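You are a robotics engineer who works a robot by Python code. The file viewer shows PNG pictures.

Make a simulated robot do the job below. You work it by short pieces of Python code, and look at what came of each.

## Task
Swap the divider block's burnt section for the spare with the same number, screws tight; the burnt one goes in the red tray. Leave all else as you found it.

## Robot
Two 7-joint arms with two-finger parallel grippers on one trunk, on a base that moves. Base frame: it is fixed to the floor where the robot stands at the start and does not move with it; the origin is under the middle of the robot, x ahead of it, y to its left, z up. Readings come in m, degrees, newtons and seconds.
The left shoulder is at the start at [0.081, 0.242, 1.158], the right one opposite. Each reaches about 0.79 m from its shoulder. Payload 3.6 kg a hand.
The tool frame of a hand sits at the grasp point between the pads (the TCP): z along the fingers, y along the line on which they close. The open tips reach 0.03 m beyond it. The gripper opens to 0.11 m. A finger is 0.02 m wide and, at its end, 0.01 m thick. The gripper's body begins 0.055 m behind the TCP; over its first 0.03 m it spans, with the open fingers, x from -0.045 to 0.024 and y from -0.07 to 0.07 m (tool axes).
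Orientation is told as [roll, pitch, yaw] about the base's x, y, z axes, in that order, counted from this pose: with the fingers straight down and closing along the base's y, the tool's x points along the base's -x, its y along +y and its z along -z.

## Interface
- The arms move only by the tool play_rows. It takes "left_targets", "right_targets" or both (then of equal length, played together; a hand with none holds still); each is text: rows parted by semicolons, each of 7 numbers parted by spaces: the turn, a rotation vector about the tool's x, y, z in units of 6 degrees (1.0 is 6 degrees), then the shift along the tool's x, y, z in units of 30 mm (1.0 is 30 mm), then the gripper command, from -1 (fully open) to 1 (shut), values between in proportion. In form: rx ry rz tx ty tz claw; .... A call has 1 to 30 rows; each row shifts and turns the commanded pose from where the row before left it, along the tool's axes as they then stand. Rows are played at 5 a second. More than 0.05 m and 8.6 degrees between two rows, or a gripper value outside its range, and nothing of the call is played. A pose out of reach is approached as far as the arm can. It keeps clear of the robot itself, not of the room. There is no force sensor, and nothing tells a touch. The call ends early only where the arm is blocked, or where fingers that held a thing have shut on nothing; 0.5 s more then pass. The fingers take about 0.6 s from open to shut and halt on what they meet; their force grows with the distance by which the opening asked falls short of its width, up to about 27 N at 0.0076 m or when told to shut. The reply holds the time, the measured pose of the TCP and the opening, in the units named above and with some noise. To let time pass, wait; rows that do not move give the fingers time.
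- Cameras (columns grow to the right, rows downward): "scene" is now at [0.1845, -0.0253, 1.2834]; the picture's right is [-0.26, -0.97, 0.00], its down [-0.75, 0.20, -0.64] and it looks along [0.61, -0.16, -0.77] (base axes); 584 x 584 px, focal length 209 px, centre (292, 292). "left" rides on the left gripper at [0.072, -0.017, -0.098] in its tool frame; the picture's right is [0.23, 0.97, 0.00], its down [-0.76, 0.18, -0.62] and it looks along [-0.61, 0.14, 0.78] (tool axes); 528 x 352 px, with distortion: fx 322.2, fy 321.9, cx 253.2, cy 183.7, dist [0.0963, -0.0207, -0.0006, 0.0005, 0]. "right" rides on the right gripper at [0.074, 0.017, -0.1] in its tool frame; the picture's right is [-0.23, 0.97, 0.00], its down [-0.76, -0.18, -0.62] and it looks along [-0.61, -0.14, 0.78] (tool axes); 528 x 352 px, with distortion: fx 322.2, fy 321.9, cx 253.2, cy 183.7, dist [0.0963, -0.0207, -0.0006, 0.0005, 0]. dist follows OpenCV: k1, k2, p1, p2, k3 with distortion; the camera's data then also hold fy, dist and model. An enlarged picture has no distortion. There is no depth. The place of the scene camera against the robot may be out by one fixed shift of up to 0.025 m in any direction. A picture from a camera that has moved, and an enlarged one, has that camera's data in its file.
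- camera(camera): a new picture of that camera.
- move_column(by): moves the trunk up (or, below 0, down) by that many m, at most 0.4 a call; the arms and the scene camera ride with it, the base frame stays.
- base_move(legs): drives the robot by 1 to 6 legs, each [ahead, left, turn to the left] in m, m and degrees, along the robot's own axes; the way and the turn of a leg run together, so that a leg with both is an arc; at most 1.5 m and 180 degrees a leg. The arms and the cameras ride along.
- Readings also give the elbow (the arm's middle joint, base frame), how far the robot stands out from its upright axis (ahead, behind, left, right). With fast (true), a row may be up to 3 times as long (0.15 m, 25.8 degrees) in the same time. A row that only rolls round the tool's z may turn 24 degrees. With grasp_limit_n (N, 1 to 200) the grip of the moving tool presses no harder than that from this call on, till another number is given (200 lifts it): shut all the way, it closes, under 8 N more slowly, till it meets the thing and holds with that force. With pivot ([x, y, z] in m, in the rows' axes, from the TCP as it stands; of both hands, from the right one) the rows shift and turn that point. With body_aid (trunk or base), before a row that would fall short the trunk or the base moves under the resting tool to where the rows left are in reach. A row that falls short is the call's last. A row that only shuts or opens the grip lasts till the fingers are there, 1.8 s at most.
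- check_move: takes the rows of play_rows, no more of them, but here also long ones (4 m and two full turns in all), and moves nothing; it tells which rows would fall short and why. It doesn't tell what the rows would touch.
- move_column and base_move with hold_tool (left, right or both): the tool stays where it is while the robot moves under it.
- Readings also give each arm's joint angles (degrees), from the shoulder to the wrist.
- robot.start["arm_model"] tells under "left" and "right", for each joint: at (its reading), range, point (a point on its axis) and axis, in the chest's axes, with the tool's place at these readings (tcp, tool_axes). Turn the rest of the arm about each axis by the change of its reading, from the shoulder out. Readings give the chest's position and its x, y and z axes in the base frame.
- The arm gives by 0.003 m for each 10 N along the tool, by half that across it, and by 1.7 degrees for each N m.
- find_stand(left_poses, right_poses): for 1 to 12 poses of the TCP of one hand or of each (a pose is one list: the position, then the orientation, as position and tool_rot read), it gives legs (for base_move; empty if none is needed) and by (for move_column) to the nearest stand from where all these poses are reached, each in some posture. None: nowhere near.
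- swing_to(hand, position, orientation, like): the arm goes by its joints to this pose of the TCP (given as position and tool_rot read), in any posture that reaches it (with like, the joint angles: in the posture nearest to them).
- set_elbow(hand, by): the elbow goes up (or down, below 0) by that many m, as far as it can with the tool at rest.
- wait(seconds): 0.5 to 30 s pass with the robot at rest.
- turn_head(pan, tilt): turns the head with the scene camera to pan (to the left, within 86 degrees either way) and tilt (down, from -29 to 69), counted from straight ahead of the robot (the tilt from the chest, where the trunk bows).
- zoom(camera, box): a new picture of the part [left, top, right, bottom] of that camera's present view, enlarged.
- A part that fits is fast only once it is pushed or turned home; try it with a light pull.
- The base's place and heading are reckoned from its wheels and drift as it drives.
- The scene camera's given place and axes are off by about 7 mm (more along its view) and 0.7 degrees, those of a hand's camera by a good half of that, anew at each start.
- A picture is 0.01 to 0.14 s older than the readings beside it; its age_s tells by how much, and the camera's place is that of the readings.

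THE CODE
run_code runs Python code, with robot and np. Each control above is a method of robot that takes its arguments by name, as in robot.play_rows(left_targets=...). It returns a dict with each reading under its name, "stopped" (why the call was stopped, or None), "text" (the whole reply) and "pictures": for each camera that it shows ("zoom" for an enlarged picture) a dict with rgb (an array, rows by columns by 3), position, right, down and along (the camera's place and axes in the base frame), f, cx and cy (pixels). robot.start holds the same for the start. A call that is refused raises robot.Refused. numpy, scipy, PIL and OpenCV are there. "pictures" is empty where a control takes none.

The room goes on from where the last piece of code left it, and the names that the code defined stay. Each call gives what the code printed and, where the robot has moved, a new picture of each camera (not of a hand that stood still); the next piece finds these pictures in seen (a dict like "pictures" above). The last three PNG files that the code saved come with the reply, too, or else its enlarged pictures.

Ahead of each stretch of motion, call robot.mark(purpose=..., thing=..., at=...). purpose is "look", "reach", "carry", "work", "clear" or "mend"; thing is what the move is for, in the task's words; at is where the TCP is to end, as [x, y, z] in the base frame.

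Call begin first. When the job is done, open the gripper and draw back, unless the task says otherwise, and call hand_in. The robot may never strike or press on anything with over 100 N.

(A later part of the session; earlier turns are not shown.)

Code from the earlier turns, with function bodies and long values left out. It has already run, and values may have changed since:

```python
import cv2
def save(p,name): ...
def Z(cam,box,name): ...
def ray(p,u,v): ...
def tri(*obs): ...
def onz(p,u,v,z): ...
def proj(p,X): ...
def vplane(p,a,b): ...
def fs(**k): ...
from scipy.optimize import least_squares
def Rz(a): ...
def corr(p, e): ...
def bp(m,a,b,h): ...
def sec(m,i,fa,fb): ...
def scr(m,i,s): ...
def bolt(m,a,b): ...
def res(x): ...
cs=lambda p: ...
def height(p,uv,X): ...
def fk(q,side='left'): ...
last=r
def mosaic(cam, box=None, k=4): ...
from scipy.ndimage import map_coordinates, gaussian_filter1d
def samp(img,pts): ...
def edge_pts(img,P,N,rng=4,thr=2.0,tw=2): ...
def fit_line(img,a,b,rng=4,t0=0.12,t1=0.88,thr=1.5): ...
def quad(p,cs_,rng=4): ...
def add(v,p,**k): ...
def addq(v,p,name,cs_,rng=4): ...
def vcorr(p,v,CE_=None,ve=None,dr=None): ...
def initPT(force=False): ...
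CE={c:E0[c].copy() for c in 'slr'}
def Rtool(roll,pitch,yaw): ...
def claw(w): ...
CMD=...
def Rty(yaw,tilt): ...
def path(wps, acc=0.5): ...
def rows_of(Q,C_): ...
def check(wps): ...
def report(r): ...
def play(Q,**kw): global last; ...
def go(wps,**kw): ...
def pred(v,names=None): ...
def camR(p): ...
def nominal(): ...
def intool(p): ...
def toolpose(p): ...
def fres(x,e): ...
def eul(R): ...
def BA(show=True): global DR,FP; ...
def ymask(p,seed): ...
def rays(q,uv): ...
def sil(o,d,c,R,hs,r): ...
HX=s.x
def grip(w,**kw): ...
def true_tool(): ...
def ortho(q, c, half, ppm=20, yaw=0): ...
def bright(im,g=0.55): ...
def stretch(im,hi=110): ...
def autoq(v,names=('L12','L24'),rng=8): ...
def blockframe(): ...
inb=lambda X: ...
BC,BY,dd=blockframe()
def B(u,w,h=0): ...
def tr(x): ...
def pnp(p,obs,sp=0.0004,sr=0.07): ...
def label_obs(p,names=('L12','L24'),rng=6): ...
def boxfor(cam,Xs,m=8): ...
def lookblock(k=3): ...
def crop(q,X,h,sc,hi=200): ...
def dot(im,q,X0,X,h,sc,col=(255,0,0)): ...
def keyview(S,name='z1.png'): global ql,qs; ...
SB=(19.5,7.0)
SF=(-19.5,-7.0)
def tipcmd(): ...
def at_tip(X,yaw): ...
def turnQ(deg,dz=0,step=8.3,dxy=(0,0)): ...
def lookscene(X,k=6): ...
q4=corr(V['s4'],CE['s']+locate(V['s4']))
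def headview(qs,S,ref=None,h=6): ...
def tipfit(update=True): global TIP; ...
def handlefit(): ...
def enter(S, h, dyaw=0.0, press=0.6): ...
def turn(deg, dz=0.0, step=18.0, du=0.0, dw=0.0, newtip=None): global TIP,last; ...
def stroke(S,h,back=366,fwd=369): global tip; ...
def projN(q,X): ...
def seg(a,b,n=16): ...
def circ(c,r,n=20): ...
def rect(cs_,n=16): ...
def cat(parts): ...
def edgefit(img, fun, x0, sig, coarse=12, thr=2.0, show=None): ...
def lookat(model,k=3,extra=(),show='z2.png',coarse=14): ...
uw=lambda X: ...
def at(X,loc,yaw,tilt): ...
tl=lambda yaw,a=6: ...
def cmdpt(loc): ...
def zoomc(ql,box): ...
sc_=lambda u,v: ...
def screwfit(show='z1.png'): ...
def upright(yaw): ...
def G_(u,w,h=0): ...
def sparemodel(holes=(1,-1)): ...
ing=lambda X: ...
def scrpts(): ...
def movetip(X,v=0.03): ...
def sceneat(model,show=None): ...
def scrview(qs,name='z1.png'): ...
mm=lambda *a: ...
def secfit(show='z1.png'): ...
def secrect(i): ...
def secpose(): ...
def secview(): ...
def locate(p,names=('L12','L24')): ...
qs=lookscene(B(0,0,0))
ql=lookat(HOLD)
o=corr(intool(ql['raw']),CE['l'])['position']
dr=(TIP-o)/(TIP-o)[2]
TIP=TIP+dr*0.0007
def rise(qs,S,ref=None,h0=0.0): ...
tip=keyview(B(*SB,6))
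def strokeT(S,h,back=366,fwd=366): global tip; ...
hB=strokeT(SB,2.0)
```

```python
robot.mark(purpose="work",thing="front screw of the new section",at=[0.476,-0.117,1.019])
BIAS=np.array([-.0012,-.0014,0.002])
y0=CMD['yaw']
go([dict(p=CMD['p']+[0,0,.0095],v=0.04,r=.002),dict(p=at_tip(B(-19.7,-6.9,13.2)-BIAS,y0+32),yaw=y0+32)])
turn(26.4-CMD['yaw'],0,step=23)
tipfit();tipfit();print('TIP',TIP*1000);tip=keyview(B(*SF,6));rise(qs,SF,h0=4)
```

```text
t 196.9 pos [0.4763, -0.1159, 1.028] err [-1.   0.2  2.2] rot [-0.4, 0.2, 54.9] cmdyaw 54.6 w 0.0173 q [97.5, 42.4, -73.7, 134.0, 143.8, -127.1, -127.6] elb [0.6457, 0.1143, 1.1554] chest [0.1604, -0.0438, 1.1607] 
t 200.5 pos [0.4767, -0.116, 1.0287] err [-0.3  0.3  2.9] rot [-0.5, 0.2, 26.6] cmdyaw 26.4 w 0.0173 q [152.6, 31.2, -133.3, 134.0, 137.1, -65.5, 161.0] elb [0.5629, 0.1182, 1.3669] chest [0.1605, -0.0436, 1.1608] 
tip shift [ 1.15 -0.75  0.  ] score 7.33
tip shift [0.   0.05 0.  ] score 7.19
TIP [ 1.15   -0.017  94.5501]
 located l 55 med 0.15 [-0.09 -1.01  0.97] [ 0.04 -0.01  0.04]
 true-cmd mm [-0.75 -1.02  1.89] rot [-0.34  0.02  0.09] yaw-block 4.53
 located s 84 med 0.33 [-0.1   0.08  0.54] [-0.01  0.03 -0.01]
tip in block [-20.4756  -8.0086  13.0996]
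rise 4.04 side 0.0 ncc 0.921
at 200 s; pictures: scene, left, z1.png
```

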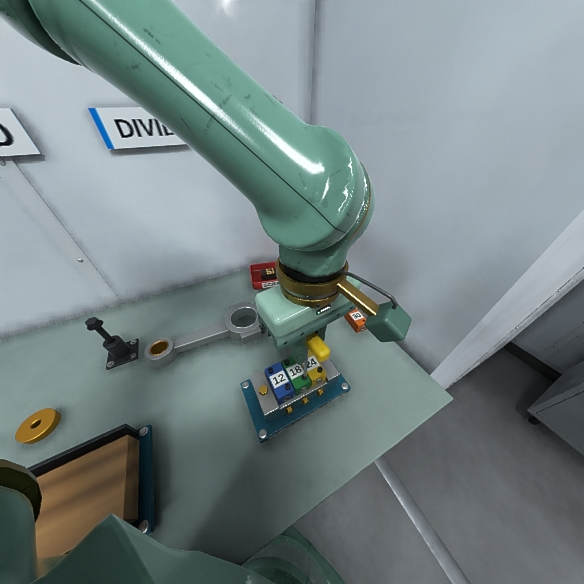

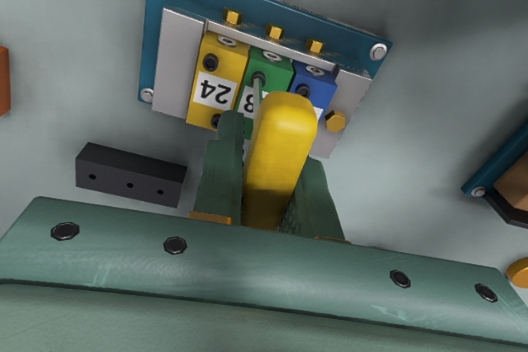

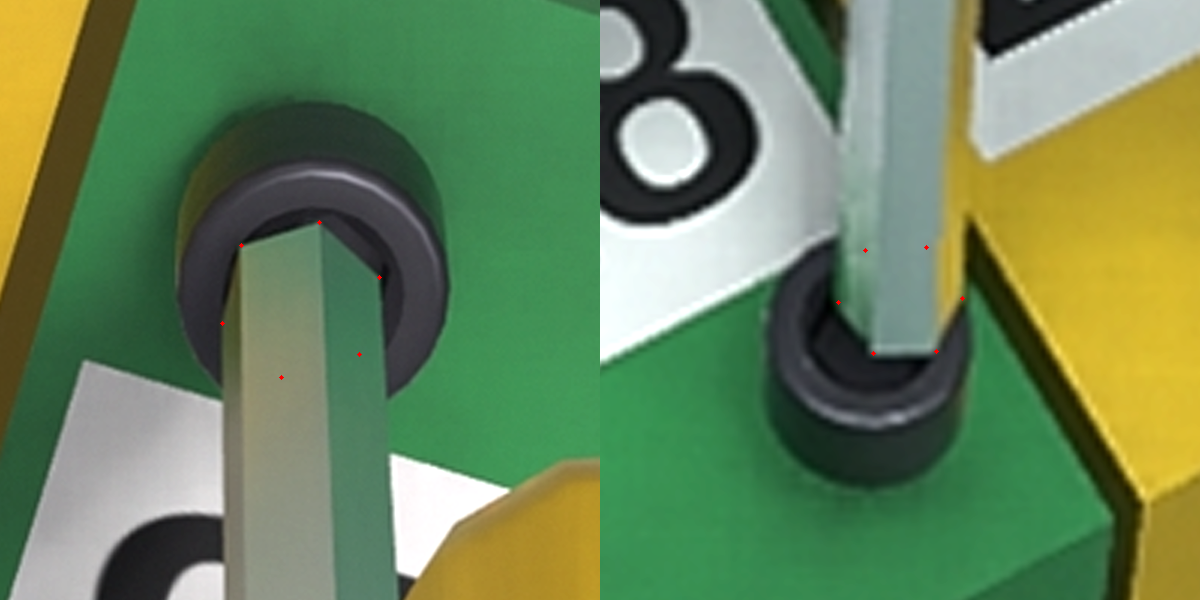

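```python
enter(SF,4.0,0,press=0.7)
tip=keyview(B(*SF,6),'z2.png')
assert inb(tip)[2]<7.5
turn(-360,-0.001,newtip=[0.0005,0.0002])
tip=keyview(B(*SF,6));hF=rise(qs,SF,h0=3.5);save(headview(qs,SF),'z3.png')
assert hF<3.45
hF=strokeT(SF,3.0)
assert hF<2.45
hF=strokeT(SF,2.0)
print(last["left joints allow a turn about the tool's z of"])
```

```text
t 201.4 pos [0.4777, -0.1143, 1.0214] err [0.2 0.7 3.1] rot [-0.3, 0.4, 26.5] cmdyaw 26.4 w 0.0173 q [151.7, 31.3, -134.0, 134.2, 135.4, -64.5, 161.1] elb [0.5684, 0.1168, 1.3642] chest [0.1603, -0.0438, 1.1608] 
 located l 53 med 0.1 [-0.87 -1.32  0.3 ] [ 0.07 -0.04 -0.01]
 true-cmd mm [-0.22 -1.    2.68] rot [-0.42  0.21 -0.02] yaw-block 4.41
 located s 70 med 0.15 [-0.06 -0.    0.18] [-0.02  0.02 -0.  ]
tip in block [-19.3386  -7.1777   6.3896]
t 206.3 pos [0.4766, -0.1149, 1.0208] err [-0.4  0.6  3.5] rot [-0.5, 0.2, 26.5] cmdyaw 26.4 w 0.0173 q [88.4, 40.9, -65.8, 134.5, 147.1, -137.5, -148.6] elb [0.6426, 0.1028, 1.1197] chest [0.1603, -0.0437, 1.1613] 
 located l 52 med 0.2 [-1.47 -0.87  0.11] [ 0.05 -0.07  0.03]
 true-cmd mm [-0.82 -0.74  2.82] rot [-0.51 -0.17  0.  ] yaw-block 4.44
 located s 68 med 0.27 [-0.03  0.23  0.99] [-0.01  0.   -0.02]
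tip in block [-19.2706  -7.0942   5.5276]
rise 2.94 side -0.1 ncc 0.976
t 206.9 pos [0.477, -0.1138, 1.0263] err [-0.   1.7  2. ] rot [-0.3, 0.1, 26.7] cmdyaw 26.4 w 0.0173 q [89.9, 40.9, -66.1, 134.3, 148.5, -137.2, -148.2] elb [0.6415, 0.1071, 1.1261] chest [0.1599, -0.0438, 1.1615] 
t 210.9 pos [0.4778, -0.1164, 1.0253] err [ 0.8 -0.9  1. ] rot [-0.1, -0.3, 32.7] cmdyaw 32.4 w 0.0173 q [152.5, 30.3, -133.6, 133.9, 137.0, -65.2, 167.4] elb [0.5637, 0.1136, 1.369] chest [0.1589, -0.0435, 1.1613] 
tip shift [0.3 0.  0. ] score 6.29
tip shift [0. 0. 0.] score 6.31
TIP [ 0.8     0.2    94.5501]
 located l 49 med 0.15 [-0.23 -1.91  0.78] [ 0.1  -0.02  0.01]
 true-cmd mm [-1.18 -1.73  1.41] rot [ 0.09 -0.28  0.26] yaw-block 10.7
 located s 80 med 0.24 [-0.18  0.1   0.69] [-0.02  0.01 -0.01]
tip in block [-19.7233  -7.0827  11.1099]
t 211.8 pos [0.4766, -0.1151, 1.0208] err [-0.6  0.2  2.9] rot [-0.2, -0.3, 32.5] cmdyaw 32.4 w 0.0173 q [151.9, 30.0, -134.0, 134.3, 135.4, -64.2, 167.9] elb [0.5639, 0.1097, 1.3653] chest [0.1591, -0.0436, 1.1613] 
 located l 48 med 0.21 [-0.93  0.2  -0.32] [-0.02 -0.06 -0.02]
 true-cmd mm [-1.57 -1.61  2.06] rot [ 0.03 -0.51  0.12] yaw-block 10.56
 located s 81 med 0.22 [-0.24  0.01 -0.19] [-0.01  0.02 -0.01]
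tip in block [-19.5066  -6.9821   5.3465]
t 216.7 pos [0.4756, -0.1159, 1.0206] err [-0.9 -0.2  3.7] rot [-0.3, -0.5, 26.3] cmdyaw 26.4 w 0.0173 q [87.6, 39.8, -65.1, 134.3, 148.8, -140.1, -146.3] elb [0.6416, 0.1032, 1.1114] chest [0.1591, -0.0435, 1.1615] 
 located l 51 med 0.14 [-0.51 -1.17 -0.07] [ 0.06 -0.04  0.06]
 true-cmd mm [-1.19 -1.68  2.32] rot [-0.01 -0.51 -0.14] yaw-block 4.3
 located s 67 med 0.19 [-0.06  0.27  0.83] [-0.02 -0.   -0.02]
tip in block [-19.2082  -7.2438   4.6147]
rise 1.94 side -0.1 ncc 0.916
t 217.5 pos [0.477, -0.1161, 1.0257] err [ 0.5 -0.4  1.8] rot [0.0, -0.2, 26.6] cmdyaw 26.4 w 0.0173 q [88.9, 40.0, -65.0, 134.0, 150.0, -139.7, -146.1] elb [0.644, 0.1056, 1.1203] chest [0.1591, -0.0435, 1.1615] 
t 221.4 pos [0.4759, -0.1172, 1.0262] err [-0.6 -1.5  2.3] rot [-0.1, 0.0, 32.5] cmdyaw 32.4 w 0.0173 q [153.7, 29.5, -134.8, 133.8, 137.7, -63.6, 165.6] elb [0.5592, 0.1181, 1.3736] chest [0.159, -0.0435, 1.1614] 
tip shift [0.35 0.   0.  ] score 6.5
tip shift [0. 0. 0.] score 6.34
TIP [ 0.35    0.2    94.5501]
 located l 48 med 0.25 [-0.72 -0.07  1.42] [-0.02 -0.06  0.05]
 true-cmd mm [-1.28 -2.16  2.56] rot [ 0.11 -0.15 -0.08] yaw-block 10.36
 located s 80 med 0.22 [-0.21  0.13  0.67] [-0.01  0.01 -0.02]
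tip in block [-20.2997  -7.3147  11.8535]
t 222.4 pos [0.4759, -0.1159, 1.0192] err [-1.3 -0.8  3.4] rot [-0.1, 0.1, 32.5] cmdyaw 32.4 w 0.0173 q [152.7, 29.4, -135.5, 134.2, 135.7, -62.4, 166.1] elb [0.5623, 0.1096, 1.3682] chest [0.1585, -0.0436, 1.1615] 
 located l 48 med 0.16 [-0.27 -1.72 -0.02] [ 0.09 -0.02 -0.  ]
 true-cmd mm [-1.14 -1.92  3.35] rot [-0.12 -0.08  0.11] yaw-block 10.54
 located s 78 med 0.2 [-0.33 -0.17 -0.16] [ 0.    0.02 -0.02]
tip in block [-19.5278  -7.1386   4.489 ]
t 227.2 pos [0.4769, -0.1156, 1.0191] err [ 0.1 -0.3  4.3] rot [-0.6, -0.2, 26.6] cmdyaw 26.4 w 0.0173 q [88.5, 40.6, -66.1, 134.7, 147.0, -137.8, -147.9] elb [0.6422, 0.1051, 1.1192] chest [0.1591, -0.0434, 1.1611] 
 located l 49 med 0.2 [-1.14 -0.33  0.44] [ 0.03  0.01 -0.2 ]
 true-cmd mm [-1.41 -0.92  3.38] rot [-0.39 -0.59  0.34] yaw-block 4.78
 located s 65 med 0.23 [0.07 0.26 0.75] [-0.02  0.02 -0.02]
tip in block [-18.7766  -6.8413   3.5184]
rise 0.94 side -0.05 ncc 0.947
[40.0, -360.0]
at 227 s; pictures: scene, left, z1.png, z2.png, z3.png
```

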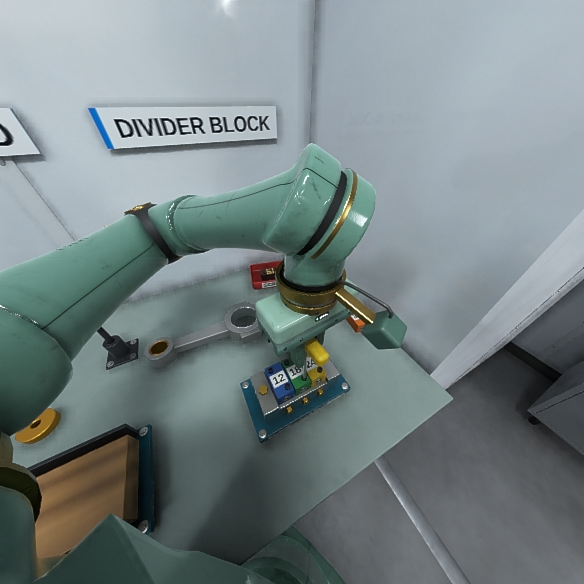

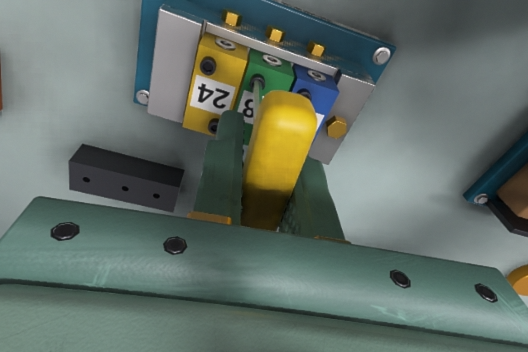

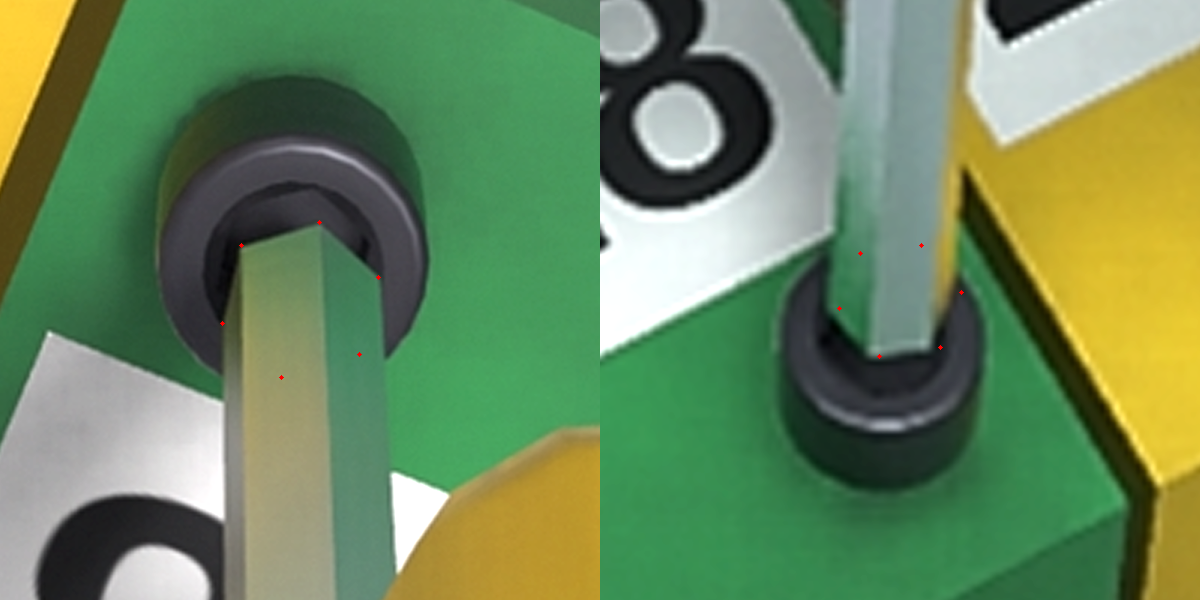

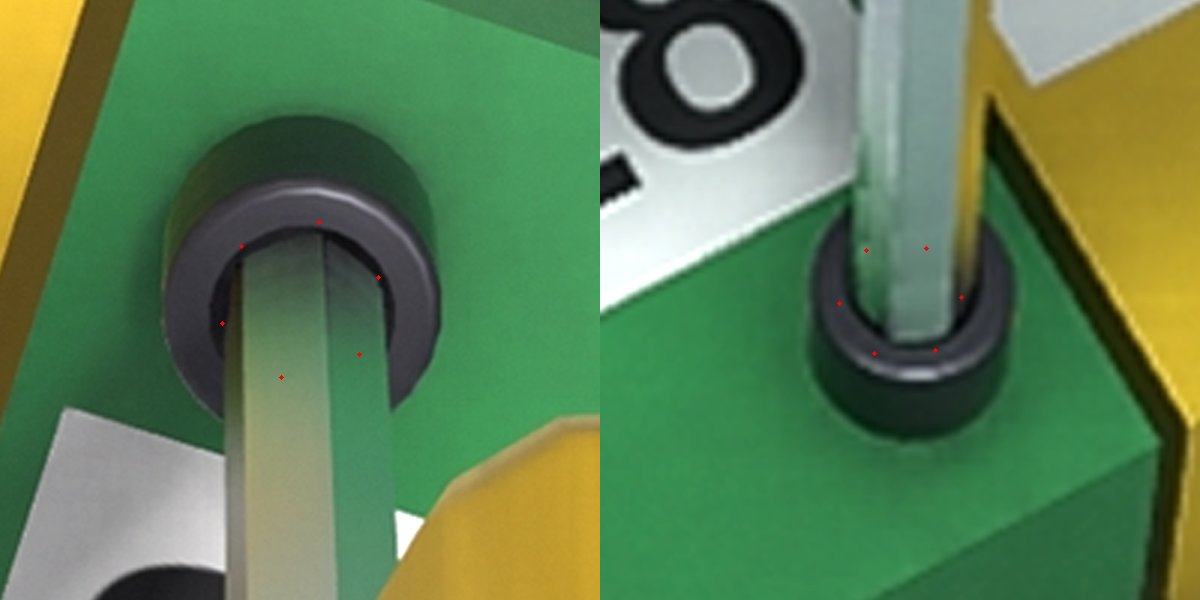

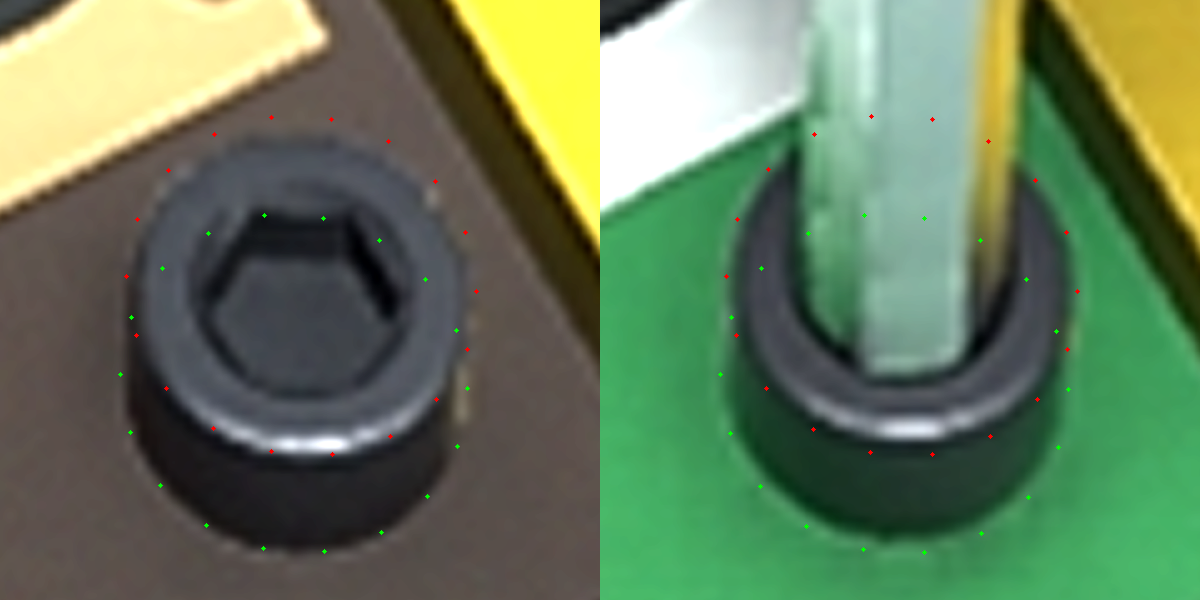

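```python
def lag(): return (last['left_tool_rot'][2]-CMD['yaw']+180)%360-180
def snug(n,step=8.0):
    for i in range(n):
        if lag()>2.0 or last['left_grip_width']>0.0181: return True
        play(turnQ(-step,0))
    return lag()>2.0 or last['left_grip_width']>0.0181
hF=strokeT(SF,1.0,fwd=346)
print(snug(6),lag())
tip=keyview(B(*SF,6),'z2.png');rise(qs,SF,h0=0);save(headview(qs,SF),'z3.png');print(last["left joints allow a turn about the tool's z of"])
```

```text
t 228.0 pos [0.4759, -0.1155, 1.023] err [-0.9 -0.2  1.2] rot [0.0, 0.0, 26.4] cmdyaw 26.4 w 0.0173 q [89.5, 40.6, -66.1, 134.2, 148.4, -137.6, -148.1] elb [0.6408, 0.1051, 1.1226] chest [0.1591, -0.0436, 1.161] 
t 232.2 pos [0.4769, -0.116, 1.0246] err [ 0.  -0.7  2.8] rot [0.0, -0.1, 32.2] cmdyaw 32.4 w 0.0173 q [152.8, 30.0, -134.4, 133.9, 136.9, -64.2, 166.2] elb [0.5612, 0.1134, 1.3696] chest [0.159, -0.0435, 1.1612] 
tip shift [ 0.7  -0.15  0.  ] score 6.14
tip shift [-0.05  0.    0.  ] score 6.25
TIP [ 0.65    0.05   94.5501]
 located l 48 med 0.12 [-0.56 -1.47  0.84] [ 0.08 -0.03 -0.01]
 true-cmd mm [-1.01 -2.07  2.12] rot [ 0.08 -0.09 -0.23] yaw-block 10.21
 located s 79 med 0.24 [-0.07  0.11  0.52] [-0.01  0.03 -0.01]
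tip in block [-19.9355  -7.275    9.2535]
t 233.0 pos [0.4767, -0.1162, 1.0184] err [-0.5 -1.3  3.2] rot [0.0, -0.1, 32.6] cmdyaw 32.4 w 0.0173 q [152.1, 29.9, -134.9, 134.2, 135.4, -63.2, 166.8] elb [0.5647, 0.1115, 1.3661] chest [0.1588, -0.0436, 1.1612] 
 located l 47 med 0.2 [-1.18  0.1   0.41] [-0.02 -0.08  0.01]
 true-cmd mm [-0.96 -1.98  3.18] rot [-0.05 -0.1   0.1 ] yaw-block 10.53
 located s 77 med 0.19 [-0.23 -0.12 -0.14] [-0.    0.03 -0.02]
tip in block [-19.4795  -7.164    3.7618]
t 237.6 pos [0.4771, -0.1143, 1.0179] err [0.5 1.  3.6] rot [-0.3, 0.1, 45.9] cmdyaw 46.4 w 0.0173 q [90.7, 41.5, -68.9, 134.6, 144.6, -133.4, -132.0] elb [0.6429, 0.1092, 1.1276] chest [0.1589, -0.0434, 1.1616] 
 located l 48 med 0.13 [ 0.47 -0.74 -0.12] [ 0.03  0.02 -0.  ]
 true-cmd mm [-0.62 -1.    2.8 ] rot [-0.28 -0.22 -0.53] yaw-block 23.91
 located s 78 med 0.25 [-0.02  0.12  0.65] [-0.02  0.02 -0.02]
tip in block [-18.7646  -6.8064   2.4425]
rise -0.02 side -0.05 ncc 0.931
t 238.2 pos [0.4769, -0.1139, 1.0179] err [0.3 1.4 3.6] rot [-0.7, 0.0, 38.3] cmdyaw 38.4 w 0.0173 q [89.5, 41.3, -67.5, 135.0, 145.3, -135.3, -138.2] elb [0.6415, 0.1074, 1.1225] chest [0.1588, -0.0436, 1.1616] 
t 238.8 pos [0.4767, -0.1147, 1.0179] err [0.1 0.6 3.6] rot [-0.2, -0.6, 30.3] cmdyaw 30.4 w 0.0173 q [88.7, 40.4, -66.8, 134.5, 146.8, -137.5, -144.4] elb [0.6407, 0.1035, 1.1202] chest [0.1587, -0.043, 1.1616] 
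t 239.4 pos [0.4771, -0.1161, 1.0179] err [ 0.5 -0.8  3.6] rot [0.2, -0.1, 22.2] cmdyaw 22.4 w 0.0173 q [86.2, 39.8, -64.2, 134.0, 149.3, -141.3, -150.0] elb [0.6429, 0.1019, 1.1088] chest [0.1586, -0.0434, 1.1618] 
t 240.0 pos [0.4776, -0.1146, 1.0188] err [1.  0.7 4.5] rot [-0.6, -0.3, 14.6] cmdyaw 14.4 w 0.0173 q [84.9, 39.6, -62.7, 134.9, 150.0, -143.2, -155.7] elb [0.6382, 0.1002, 1.1059] chest [0.159, -0.0436, 1.1617] 
t 240.5 pos [0.4777, -0.1149, 1.0188] err [1.1 0.4 4.5] rot [-0.3, -0.3, 6.8] cmdyaw 6.4 w 0.0173 q [84.0, 39.1, -61.7, 134.6, 151.5, -145.4, -161.8] elb [0.64, 0.1022, 1.1024] chest [0.159, -0.0436, 1.1617] 
t 241.1 pos [0.4776, -0.115, 1.0188] err [1.  0.3 4.5] rot [-0.3, -0.5, -1.2] cmdyaw -1.6 w 0.0173 q [83.0, 38.7, -60.6, 134.7, 152.9, -147.7, -167.9] elb [0.6395, 0.0991, 1.096] chest [0.1587, -0.0437, 1.1618] 
False 0.40000000000009095
 located l 66 med 0.27 [-0.03 -1.14 -0.11] [ 0.07  0.16 -0.5 ]
 true-cmd mm [-1.34 -0.59  3.14] rot [-0.47 -0.67  0.85] yaw-block -22.71
 located s 55 med 0.16 [-0.04  0.05  0.37] [-0.01  0.   -0.01]
tip in block [-18.6893  -6.7081   2.7904]
rise -0.04 side 0.0 ncc 0.889
[10.0, -360.0]
at 241 s; pictures: scene, left, z1.png, z2.png, z3.png
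```

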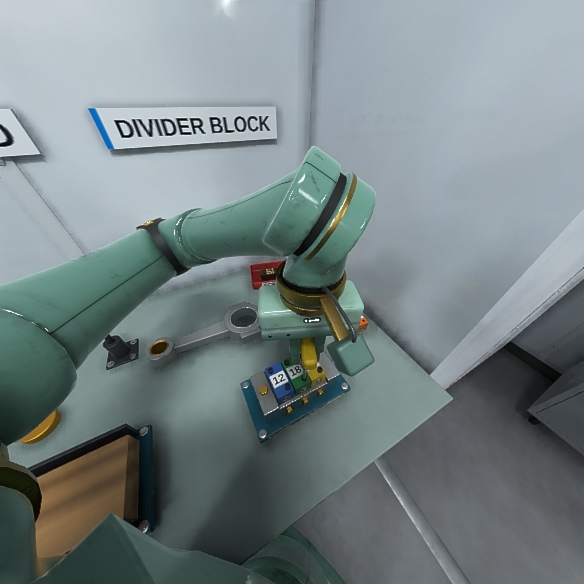

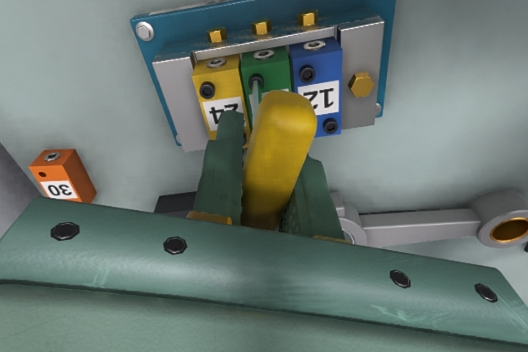

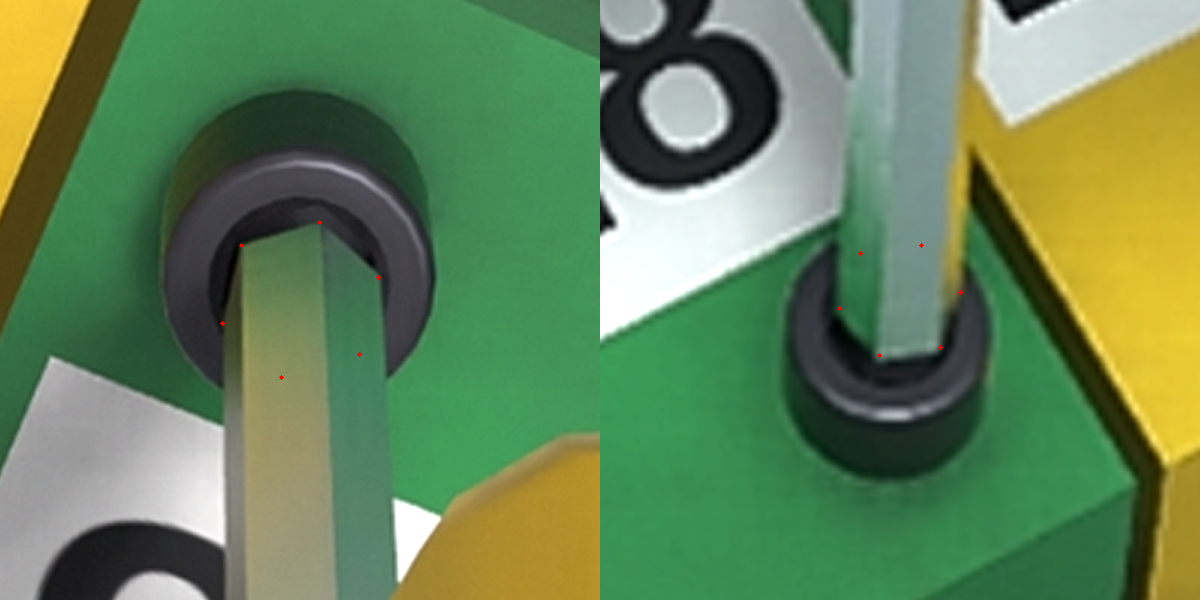

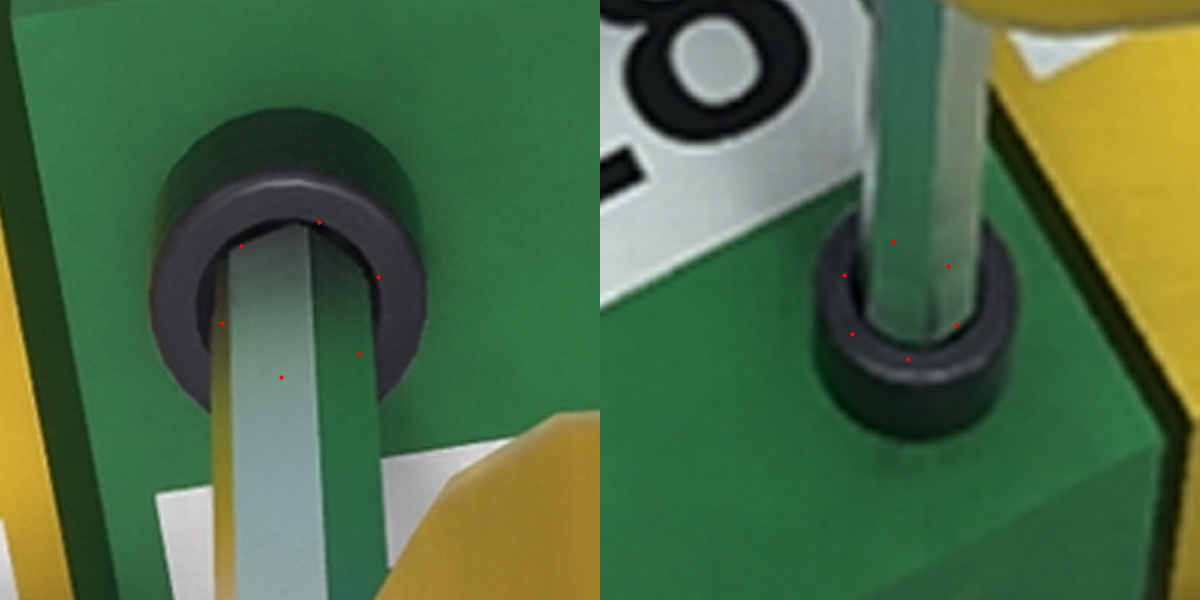

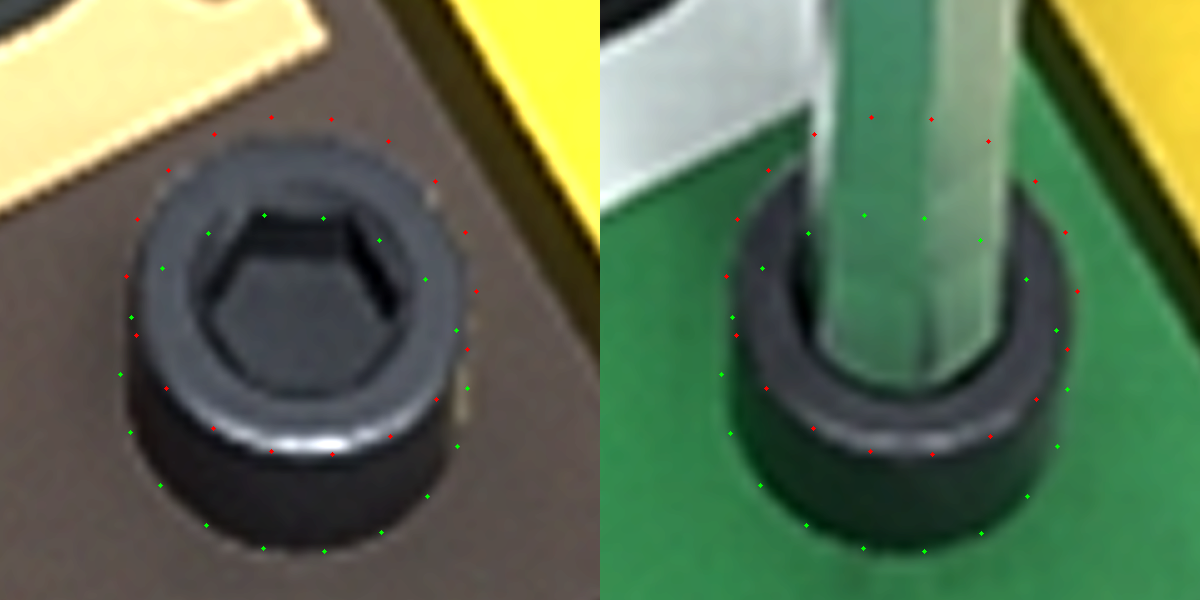

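```python
go([dict(p=CMD['p']+[0,0,.008],v=0.04)])
turn(126,0,step=23)
tipfit();tipfit();print('TIP',TIP*1000);tip=keyview(B(*SF,6));rise(qs,SF,h0=0)
z=zoomc(ql,[212,54,300,113]);save(np.hstack([stretch(ortho(q,B(*SF,6),8,25,BY)) for q in (z,qs)]),'z2.png')
```

```text
t 241.7 pos [0.4764, -0.1156, 1.0187] err [-0.2 -0.3 -3.6] rot [-0.1, -0.4, -1.2] cmdyaw -1.6 w 0.0173 q [83.3, 38.6, -60.7, 134.7, 153.1, -147.4, -168.0] elb [0.6397, 0.0984, 1.0949] chest [0.1604, -0.044, 1.1613] 
t 243.5 pos [0.4771, -0.1144, 1.0242] err [0.5 0.8 1.9] rot [0.0, 0.0, 124.5] cmdyaw 124.4 w 0.0173 q [106.2, 44.0, -84.1, 134.0, 138.9, -115.5, -66.1] elb [0.6435, 0.1218, 1.1867] chest [0.1599, -0.0431, 1.1621] 
tip shift [ 0.85 -0.7   0.  ] score 6.06
tip shift [-0.05  0.05  0.  ] score 6.32
TIP [ 0.8    -0.6    94.5501]
 located l 73 med 0.17 [ 0.35 -1.21 -0.54] [0.08 0.01 0.01]
 true-cmd mm [ 0.52 -0.96  1.77] rot [-0.    0.07  0.09] yaw-block 102.53
 located s 70 med 0.24 [-0.08  0.12  0.54] [-0.01  0.01 -0.02]
tip in block [-17.1442  -7.2197   9.4096]
rise -0.04 side -0.05 ncc 0.977
at 243 s; pictures: scene, left, z1.png, z2.png
```

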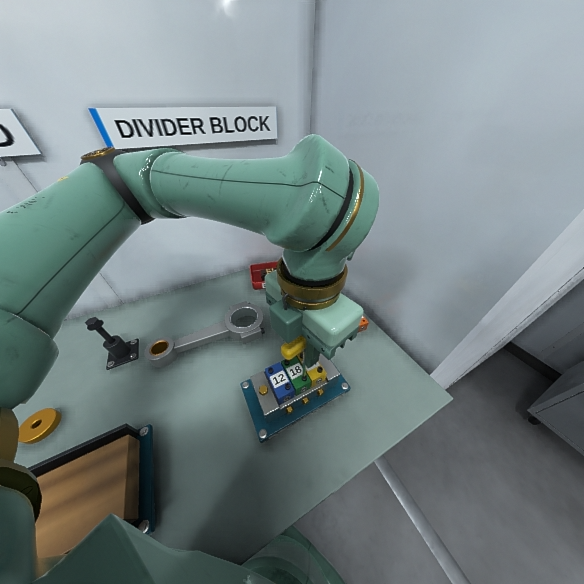

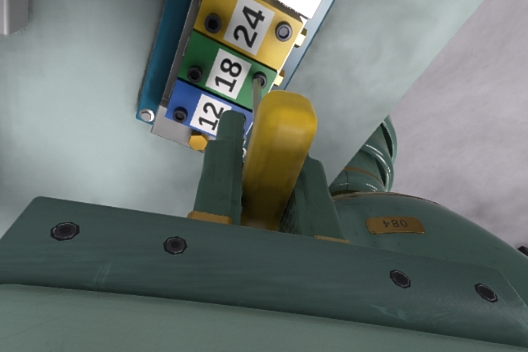

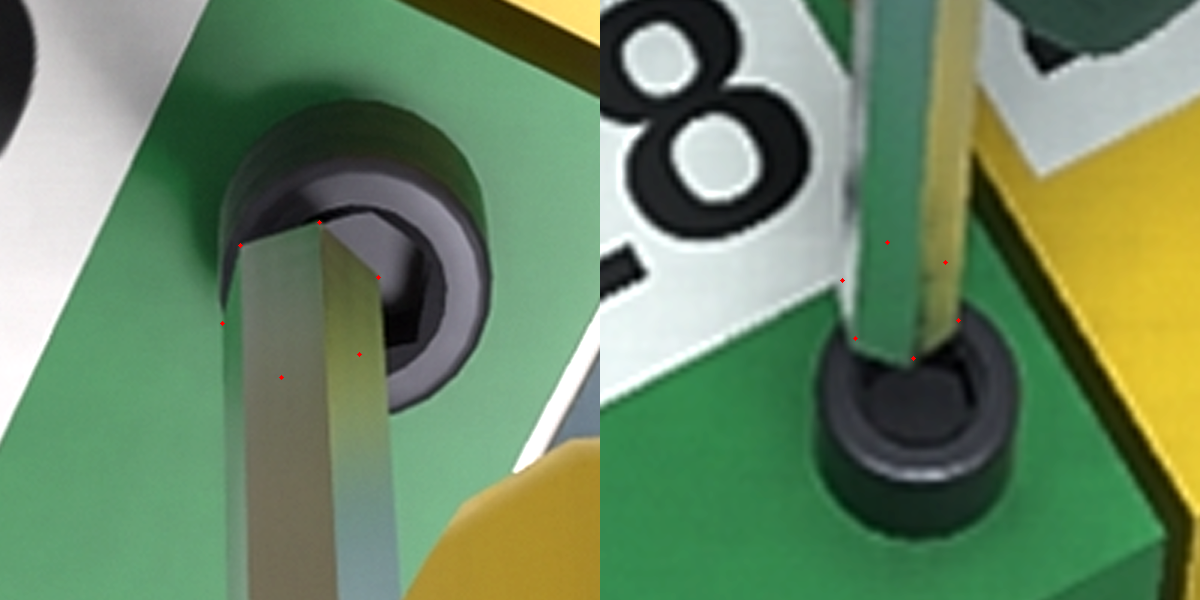

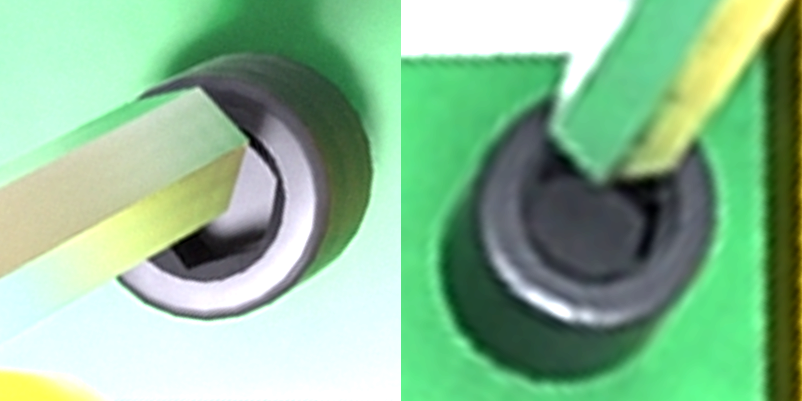

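```python
go([dict(p=at_tip(tipcmd()+B(*SF,7.6)-tip,CMD['yaw']+4),yaw=CMD['yaw']+4,v=0.015)])
tip=keyview(B(*SF,6))
enter(SF,0,0,press=0.8)
tip=keyview(B(*SF,6),'z2.png')
assert inb(tip)[2]<3.4
print(snug(8),lag())
tip=keyview(B(*SF,6),'z2.png');rise(qs,SF,h0=0);save(headview(qs,SF),'z3.png')
```

```text
t 244.1 pos [0.4737, -0.1159, 1.0226] err [-0.6  0.   2.2] rot [-0.1, 0.0, 128.3] cmdyaw 128.4 w 0.0173 q [106.6, 43.5, -85.0, 134.1, 138.2, -114.4, -62.4] elb [0.6427, 0.1193, 1.1932] chest [0.16, -0.0431, 1.1621] 
 located l 82 med 0.22 [ 1.07 -0.68 -1.01] [ 0.08 -0.12  0.25]
 true-cmd mm [ 0.04 -1.3   1.81] rot [ 0.06  0.14 -0.36] yaw-block 106.08
 located s 62 med 0.22 [-0.18  0.18  0.67] [-0.01 -0.   -0.02]
tip in block [-20.1559  -6.9976   7.6412]
t 244.9 pos [0.4747, -0.1156, 1.018] err [-0.3  0.1  3.7] rot [0.0, -0.2, 128.2] cmdyaw 128.4 w 0.0173 q [105.8, 43.5, -85.2, 134.0, 137.3, -114.4, -62.7] elb [0.6414, 0.1197, 1.1871] chest [0.1598, -0.043, 1.1622] 
 located l 74 med 0.13 [ 0.39 -1.53 -1.82] [ 0.11  0.03 -0.04]
 true-cmd mm [ 0.15 -1.87  3.28] rot [ 0.24  0.13 -0.33] yaw-block 106.11
 located s 58 med 0.24 [-0.09  0.15  0.73] [-0.01  0.01 -0.01]
tip in block [-19.4785  -7.3093   2.963 ]
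t 245.6 pos [0.4749, -0.1151, 1.018] err [-0.1  0.5  3.7] rot [0.2, -0.2, 120.6] cmdyaw 120.4 w 0.0173 q [104.5, 43.7, -83.8, 134.2, 137.7, -115.8, -69.5] elb [0.6433, 0.1201, 1.1805] chest [0.1596, -0.0433, 1.1622] 
t 246.2 pos [0.475, -0.1141, 1.0173] err [-0.1  1.3  3. ] rot [-0.1, 0.3, 112.9] cmdyaw 112.4 w 0.0173 q [103.2, 43.7, -82.3, 134.7, 137.8, -117.2, -75.9] elb [0.6417, 0.1204, 1.179] chest [0.1599, -0.0431, 1.1622] 
t 246.7 pos [0.4752, -0.1142, 1.0173] err [0.1 1.1 3. ] rot [-0.2, 0.3, 105.4] cmdyaw 104.4 w 0.0173 q [102.0, 43.4, -81.0, 134.6, 138.4, -118.8, -82.4] elb [0.6424, 0.1154, 1.1732] chest [0.16, -0.0429, 1.1622] 
t 247.3 pos [0.4752, -0.116, 1.0178] err [-0.  -0.8  3.5] rot [-0.1, -0.1, 97.6] cmdyaw 96.4 w 0.0174 q [100.7, 43.2, -79.7, 134.3, 139.2, -120.4, -89.3] elb [0.6463, 0.1161, 1.1687] chest [0.16, -0.043, 1.1622] 
t 247.9 pos [0.4755, -0.116, 1.0178] err [ 0.2 -0.9  3.5] rot [0.0, -0.1, 89.8] cmdyaw 88.4 w 0.0174 q [99.3, 43.1, -78.3, 134.3, 139.8, -122.0, -96.3] elb [0.6459, 0.1157, 1.1626] chest [0.16, -0.043, 1.1621] 
t 248.6 pos [0.477, -0.1145, 1.018] err [1.5 0.6 3.7] rot [0.0, 0.0, 81.7] cmdyaw 80.4 w 0.0174 q [97.9, 43.1, -76.6, 134.4, 140.4, -123.5, -103.2] elb [0.6432, 0.1157, 1.1549] chest [0.16, -0.0433, 1.1621] 
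t 249.2 pos [0.477, -0.1145, 1.018] err [1.4 0.5 3.7] rot [-0.1, 0.0, 73.8] cmdyaw 72.4 w 0.0181 q [96.6, 42.8, -75.3, 134.5, 141.0, -125.3, -109.9] elb [0.6447, 0.1157, 1.1535] chest [0.1601, -0.0435, 1.1621] 
t 249.8 pos [0.4773, -0.1147, 1.0179] err [1.6 0.3 3.6] rot [0.3, -0.2, 66.0] cmdyaw 64.4 w 0.0188 q [95.4, 42.4, -74.0, 134.1, 142.1, -127.1, -116.6] elb [0.6437, 0.1126, 1.1453] chest [0.1603, -0.0431, 1.1621] 
True 1.6000000000000227
 located l 50 med 0.25 [-1.82 -0.4   0.48] [ 0.04 -0.03 -0.16]
 true-cmd mm [ 0.45 -1.57  2.82] rot [0.23 0.11 1.62] yaw-block 44.06
 located s 64 med 0.19 [0.01 0.21 0.75] [-0.01  0.   -0.04]
tip in block [-19.0448  -7.1785   2.5015]
rise -0.08 side -0.05 ncc 0.917
at 250 s; pictures: scene, left, z1.png, z2.png, z3.png
```

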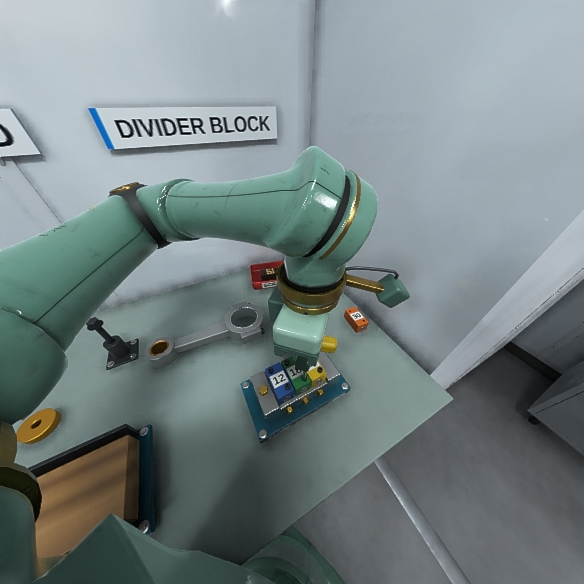

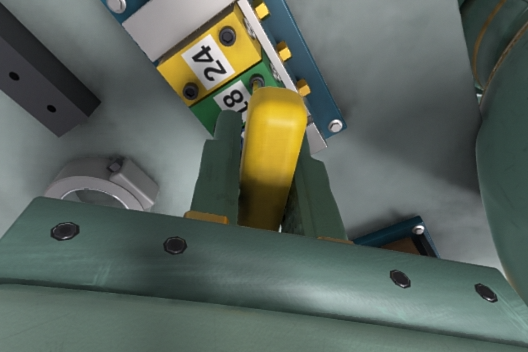

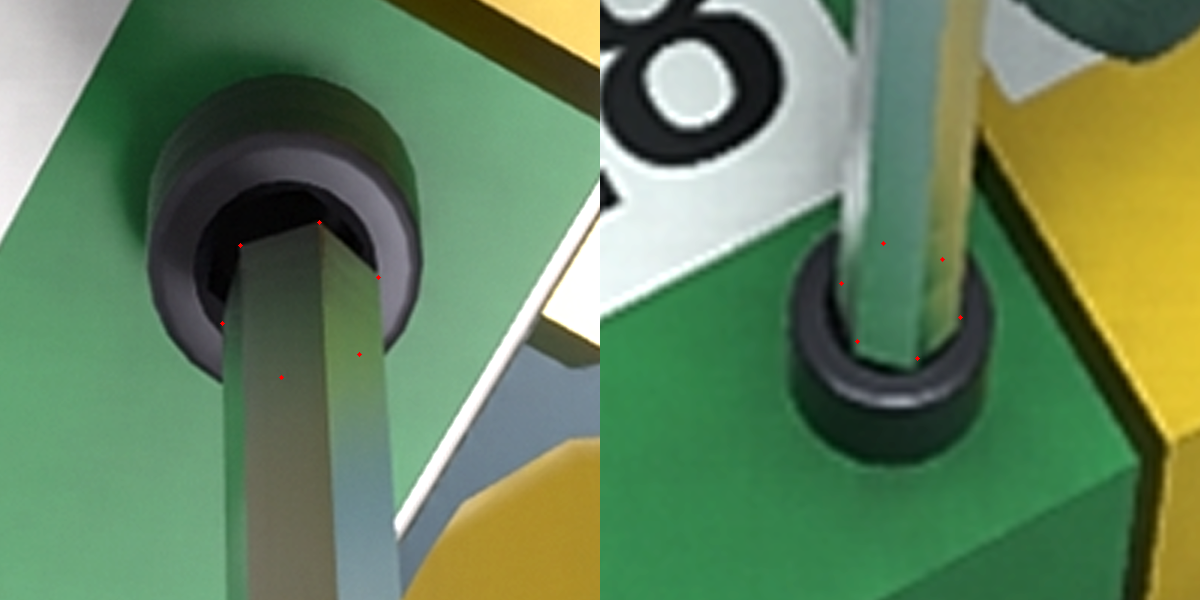

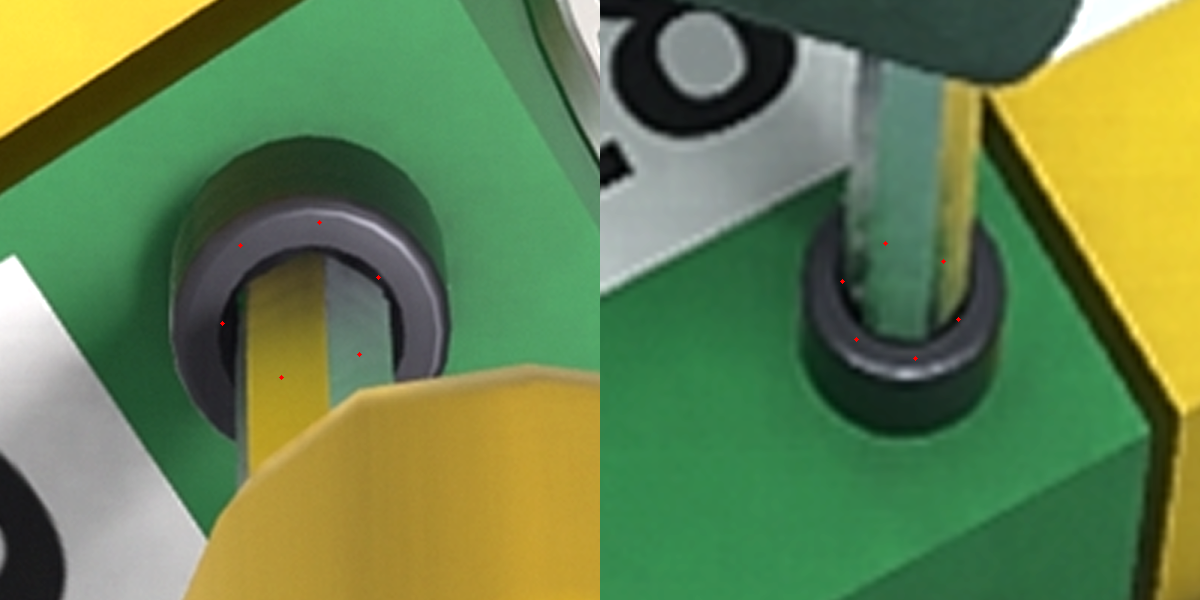

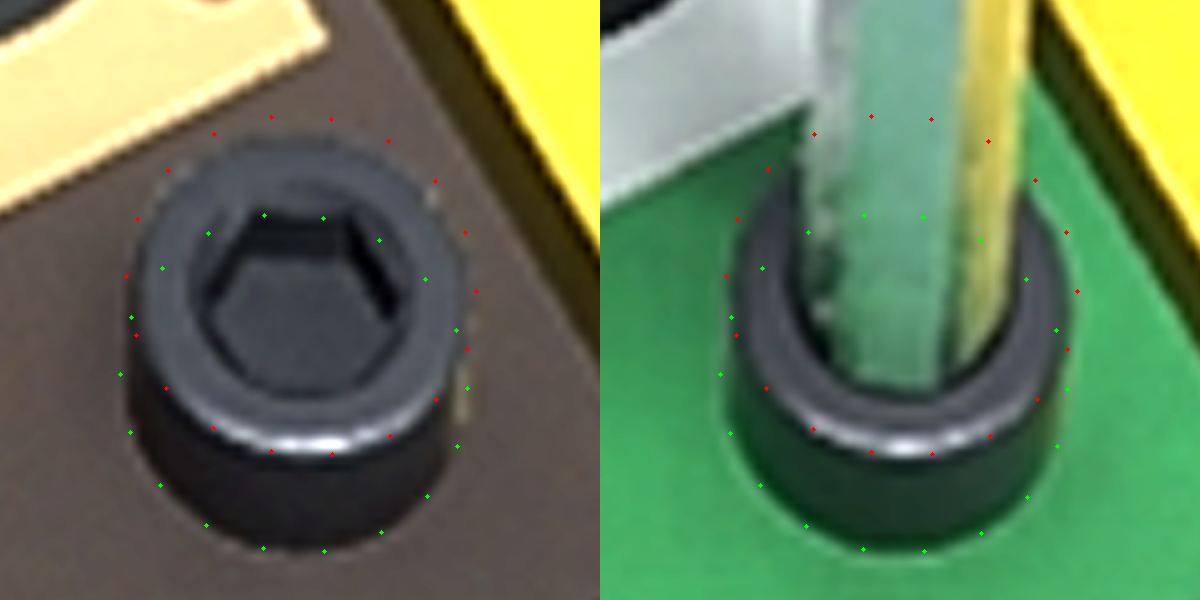

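```python
def twist():
    z=robot.zoom(camera='left',box=[190,75,400,215])['pictures']['zoom'];q=corr(intool(z),CE['l'])
    im=z['rgb'].astype(int);m=((im[...,0]-im[...,2]>40)&(im[...,0]-im[...,1]>0)).astype(np.uint8);m=cv2.morphologyEx(m,cv2.MORPH_OPEN,np.ones((21,21),np.uint8))
    sd=proj(q,[.02,0,-.025]).astype(int);n,lab=cv2.connectedComponents(m);m=(lab==lab[sd[1],sd[0]]).astype(np.uint8)
    uv=max(cv2.findContours(m,cv2.RETR_EXTERNAL,cv2.CHAIN_APPROX_NONE)[0],key=len)[:,0].astype(float);uv=uv[uv[:,1]<335];o,d=rays(q,uv[::8])
    s=least_squares(lambda x:np.r_[sil(o,d,x[:3],Rz(x[3]),HX[4:7],HX[7])*1000,x[1]*3000],[0,0,-.017,0],x_scale='jac',loss='soft_l1',f_scale=.3)
    print('handle',s.x[:3]*1000,'twist',round(-s.x[3],1),'key yaw',round(last['left_tool_rot'][2]-s.x[3],1),'fit',round(np.median(np.abs(s.fun)),2));return -s.x[3]
twist()
play(turnQ(-8,0));tw=twist();print(lag())
```

```text
handle [  1.0353   0.008  -16.0861] twist 6.7 key yaw 72.7 fit 0.18
t 250.3 pos [0.477, -0.1144, 1.0175] err [1.1 0.5 3.2] rot [-0.2, 0.1, 58.0] cmdyaw 56.4 w 0.0205 q [93.9, 42.4, -72.4, 134.5, 142.5, -128.8, -123.4] elb [0.6445, 0.113, 1.1418] chest [0.1603, -0.0434, 1.1621] 
handle [  1.1957  -0.0439 -15.9503] twist 10.2 key yaw 68.2 fit 0.12
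1.6000000000000227
at 250 s; pictures: scene, left, 1022_zoom.png, 1024_zoom.png
```

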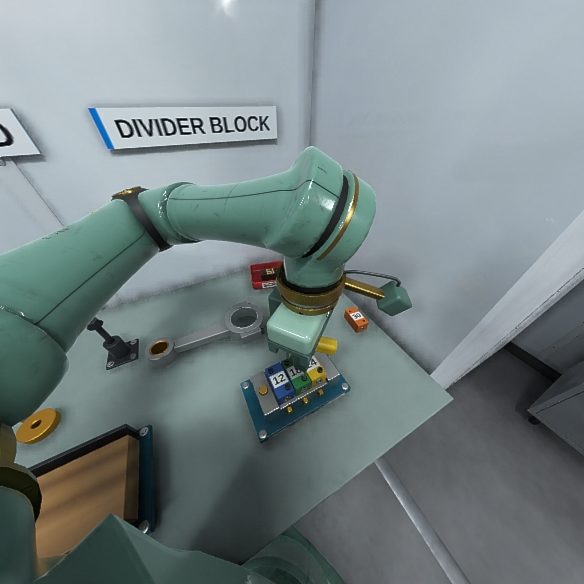

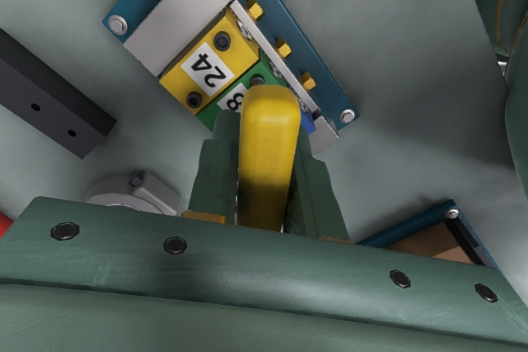

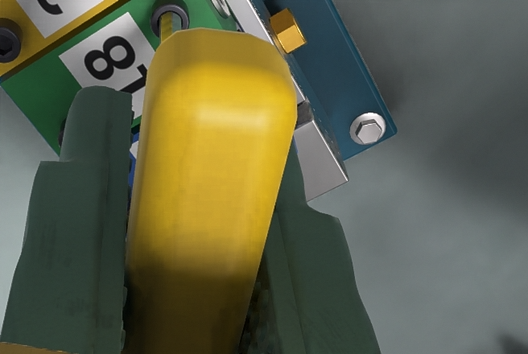

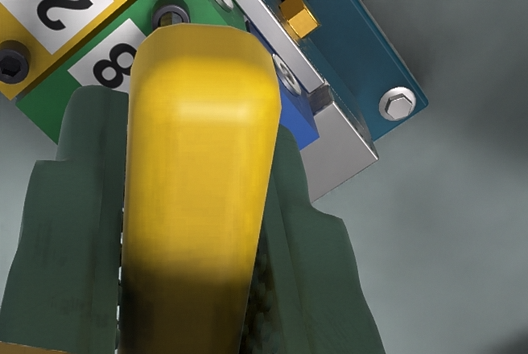

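```python
play(turnQ(17,0,step=6));twist();print(lag())
go([dict(p=CMD['p']+[0,0,.010],v=0.04)])
tipfit();tipfit();print('TIP',TIP*1000);tip=keyview(B(*SF,6));rise(qs,SF,h0=0)
z=zoomc(ql,[212,54,300,113]);save(np.hstack([stretch(ortho(q,B(*SF,6),8,25,BY)) for q in (z,qs)]),'z2.png')
```

```text
t 251.2 pos [0.4747, -0.1148, 1.0179] err [-0.9  0.2  3.6] rot [-0.5, 0.5, 72.8] cmdyaw 73.4 w 0.0174 q [96.1, 42.9, -74.5, 135.2, 140.8, -125.8, -110.1] elb [0.6427, 0.1165, 1.1507] chest [0.1599, -0.0433, 1.1616] 
handle [  1.0005   0.084  -17.7037] twist 2.3 key yaw 75.1 fit 0.23
-0.599999999999909
t 252.1 pos [0.4754, -0.1144, 1.0257] err [-0.2  0.6  1.4] rot [0.1, 0.1, 73.3] cmdyaw 73.4 w 0.0173 q [98.0, 42.7, -74.7, 134.3, 143.3, -125.9, -109.7] elb [0.6438, 0.115, 1.1551] chest [0.16, -0.0432, 1.1616] 
tip shift [-0.25 -0.05  0.  ] score 6.91
tip shift [0. 0. 0.] score 6.65
TIP [ 0.55   -0.65   94.5501]
 located l 54 med 0.22 [-0.24 -1.43  0.36] [ 0.07 -0.02  0.03]
 true-cmd mm [-0.99 -0.99  1.41] rot [ 0.    0.03 -0.05] yaw-block 51.39
 located s 66 med 0.26 [-0.05  0.14  0.69] [-0.01  0.   -0.04]
tip in block [-20.0091  -6.3266  11.1013]
rise -0.04 side -0.05 ncc 0.985
at 252 s; pictures: scene, left, z1.png, z2.png
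```

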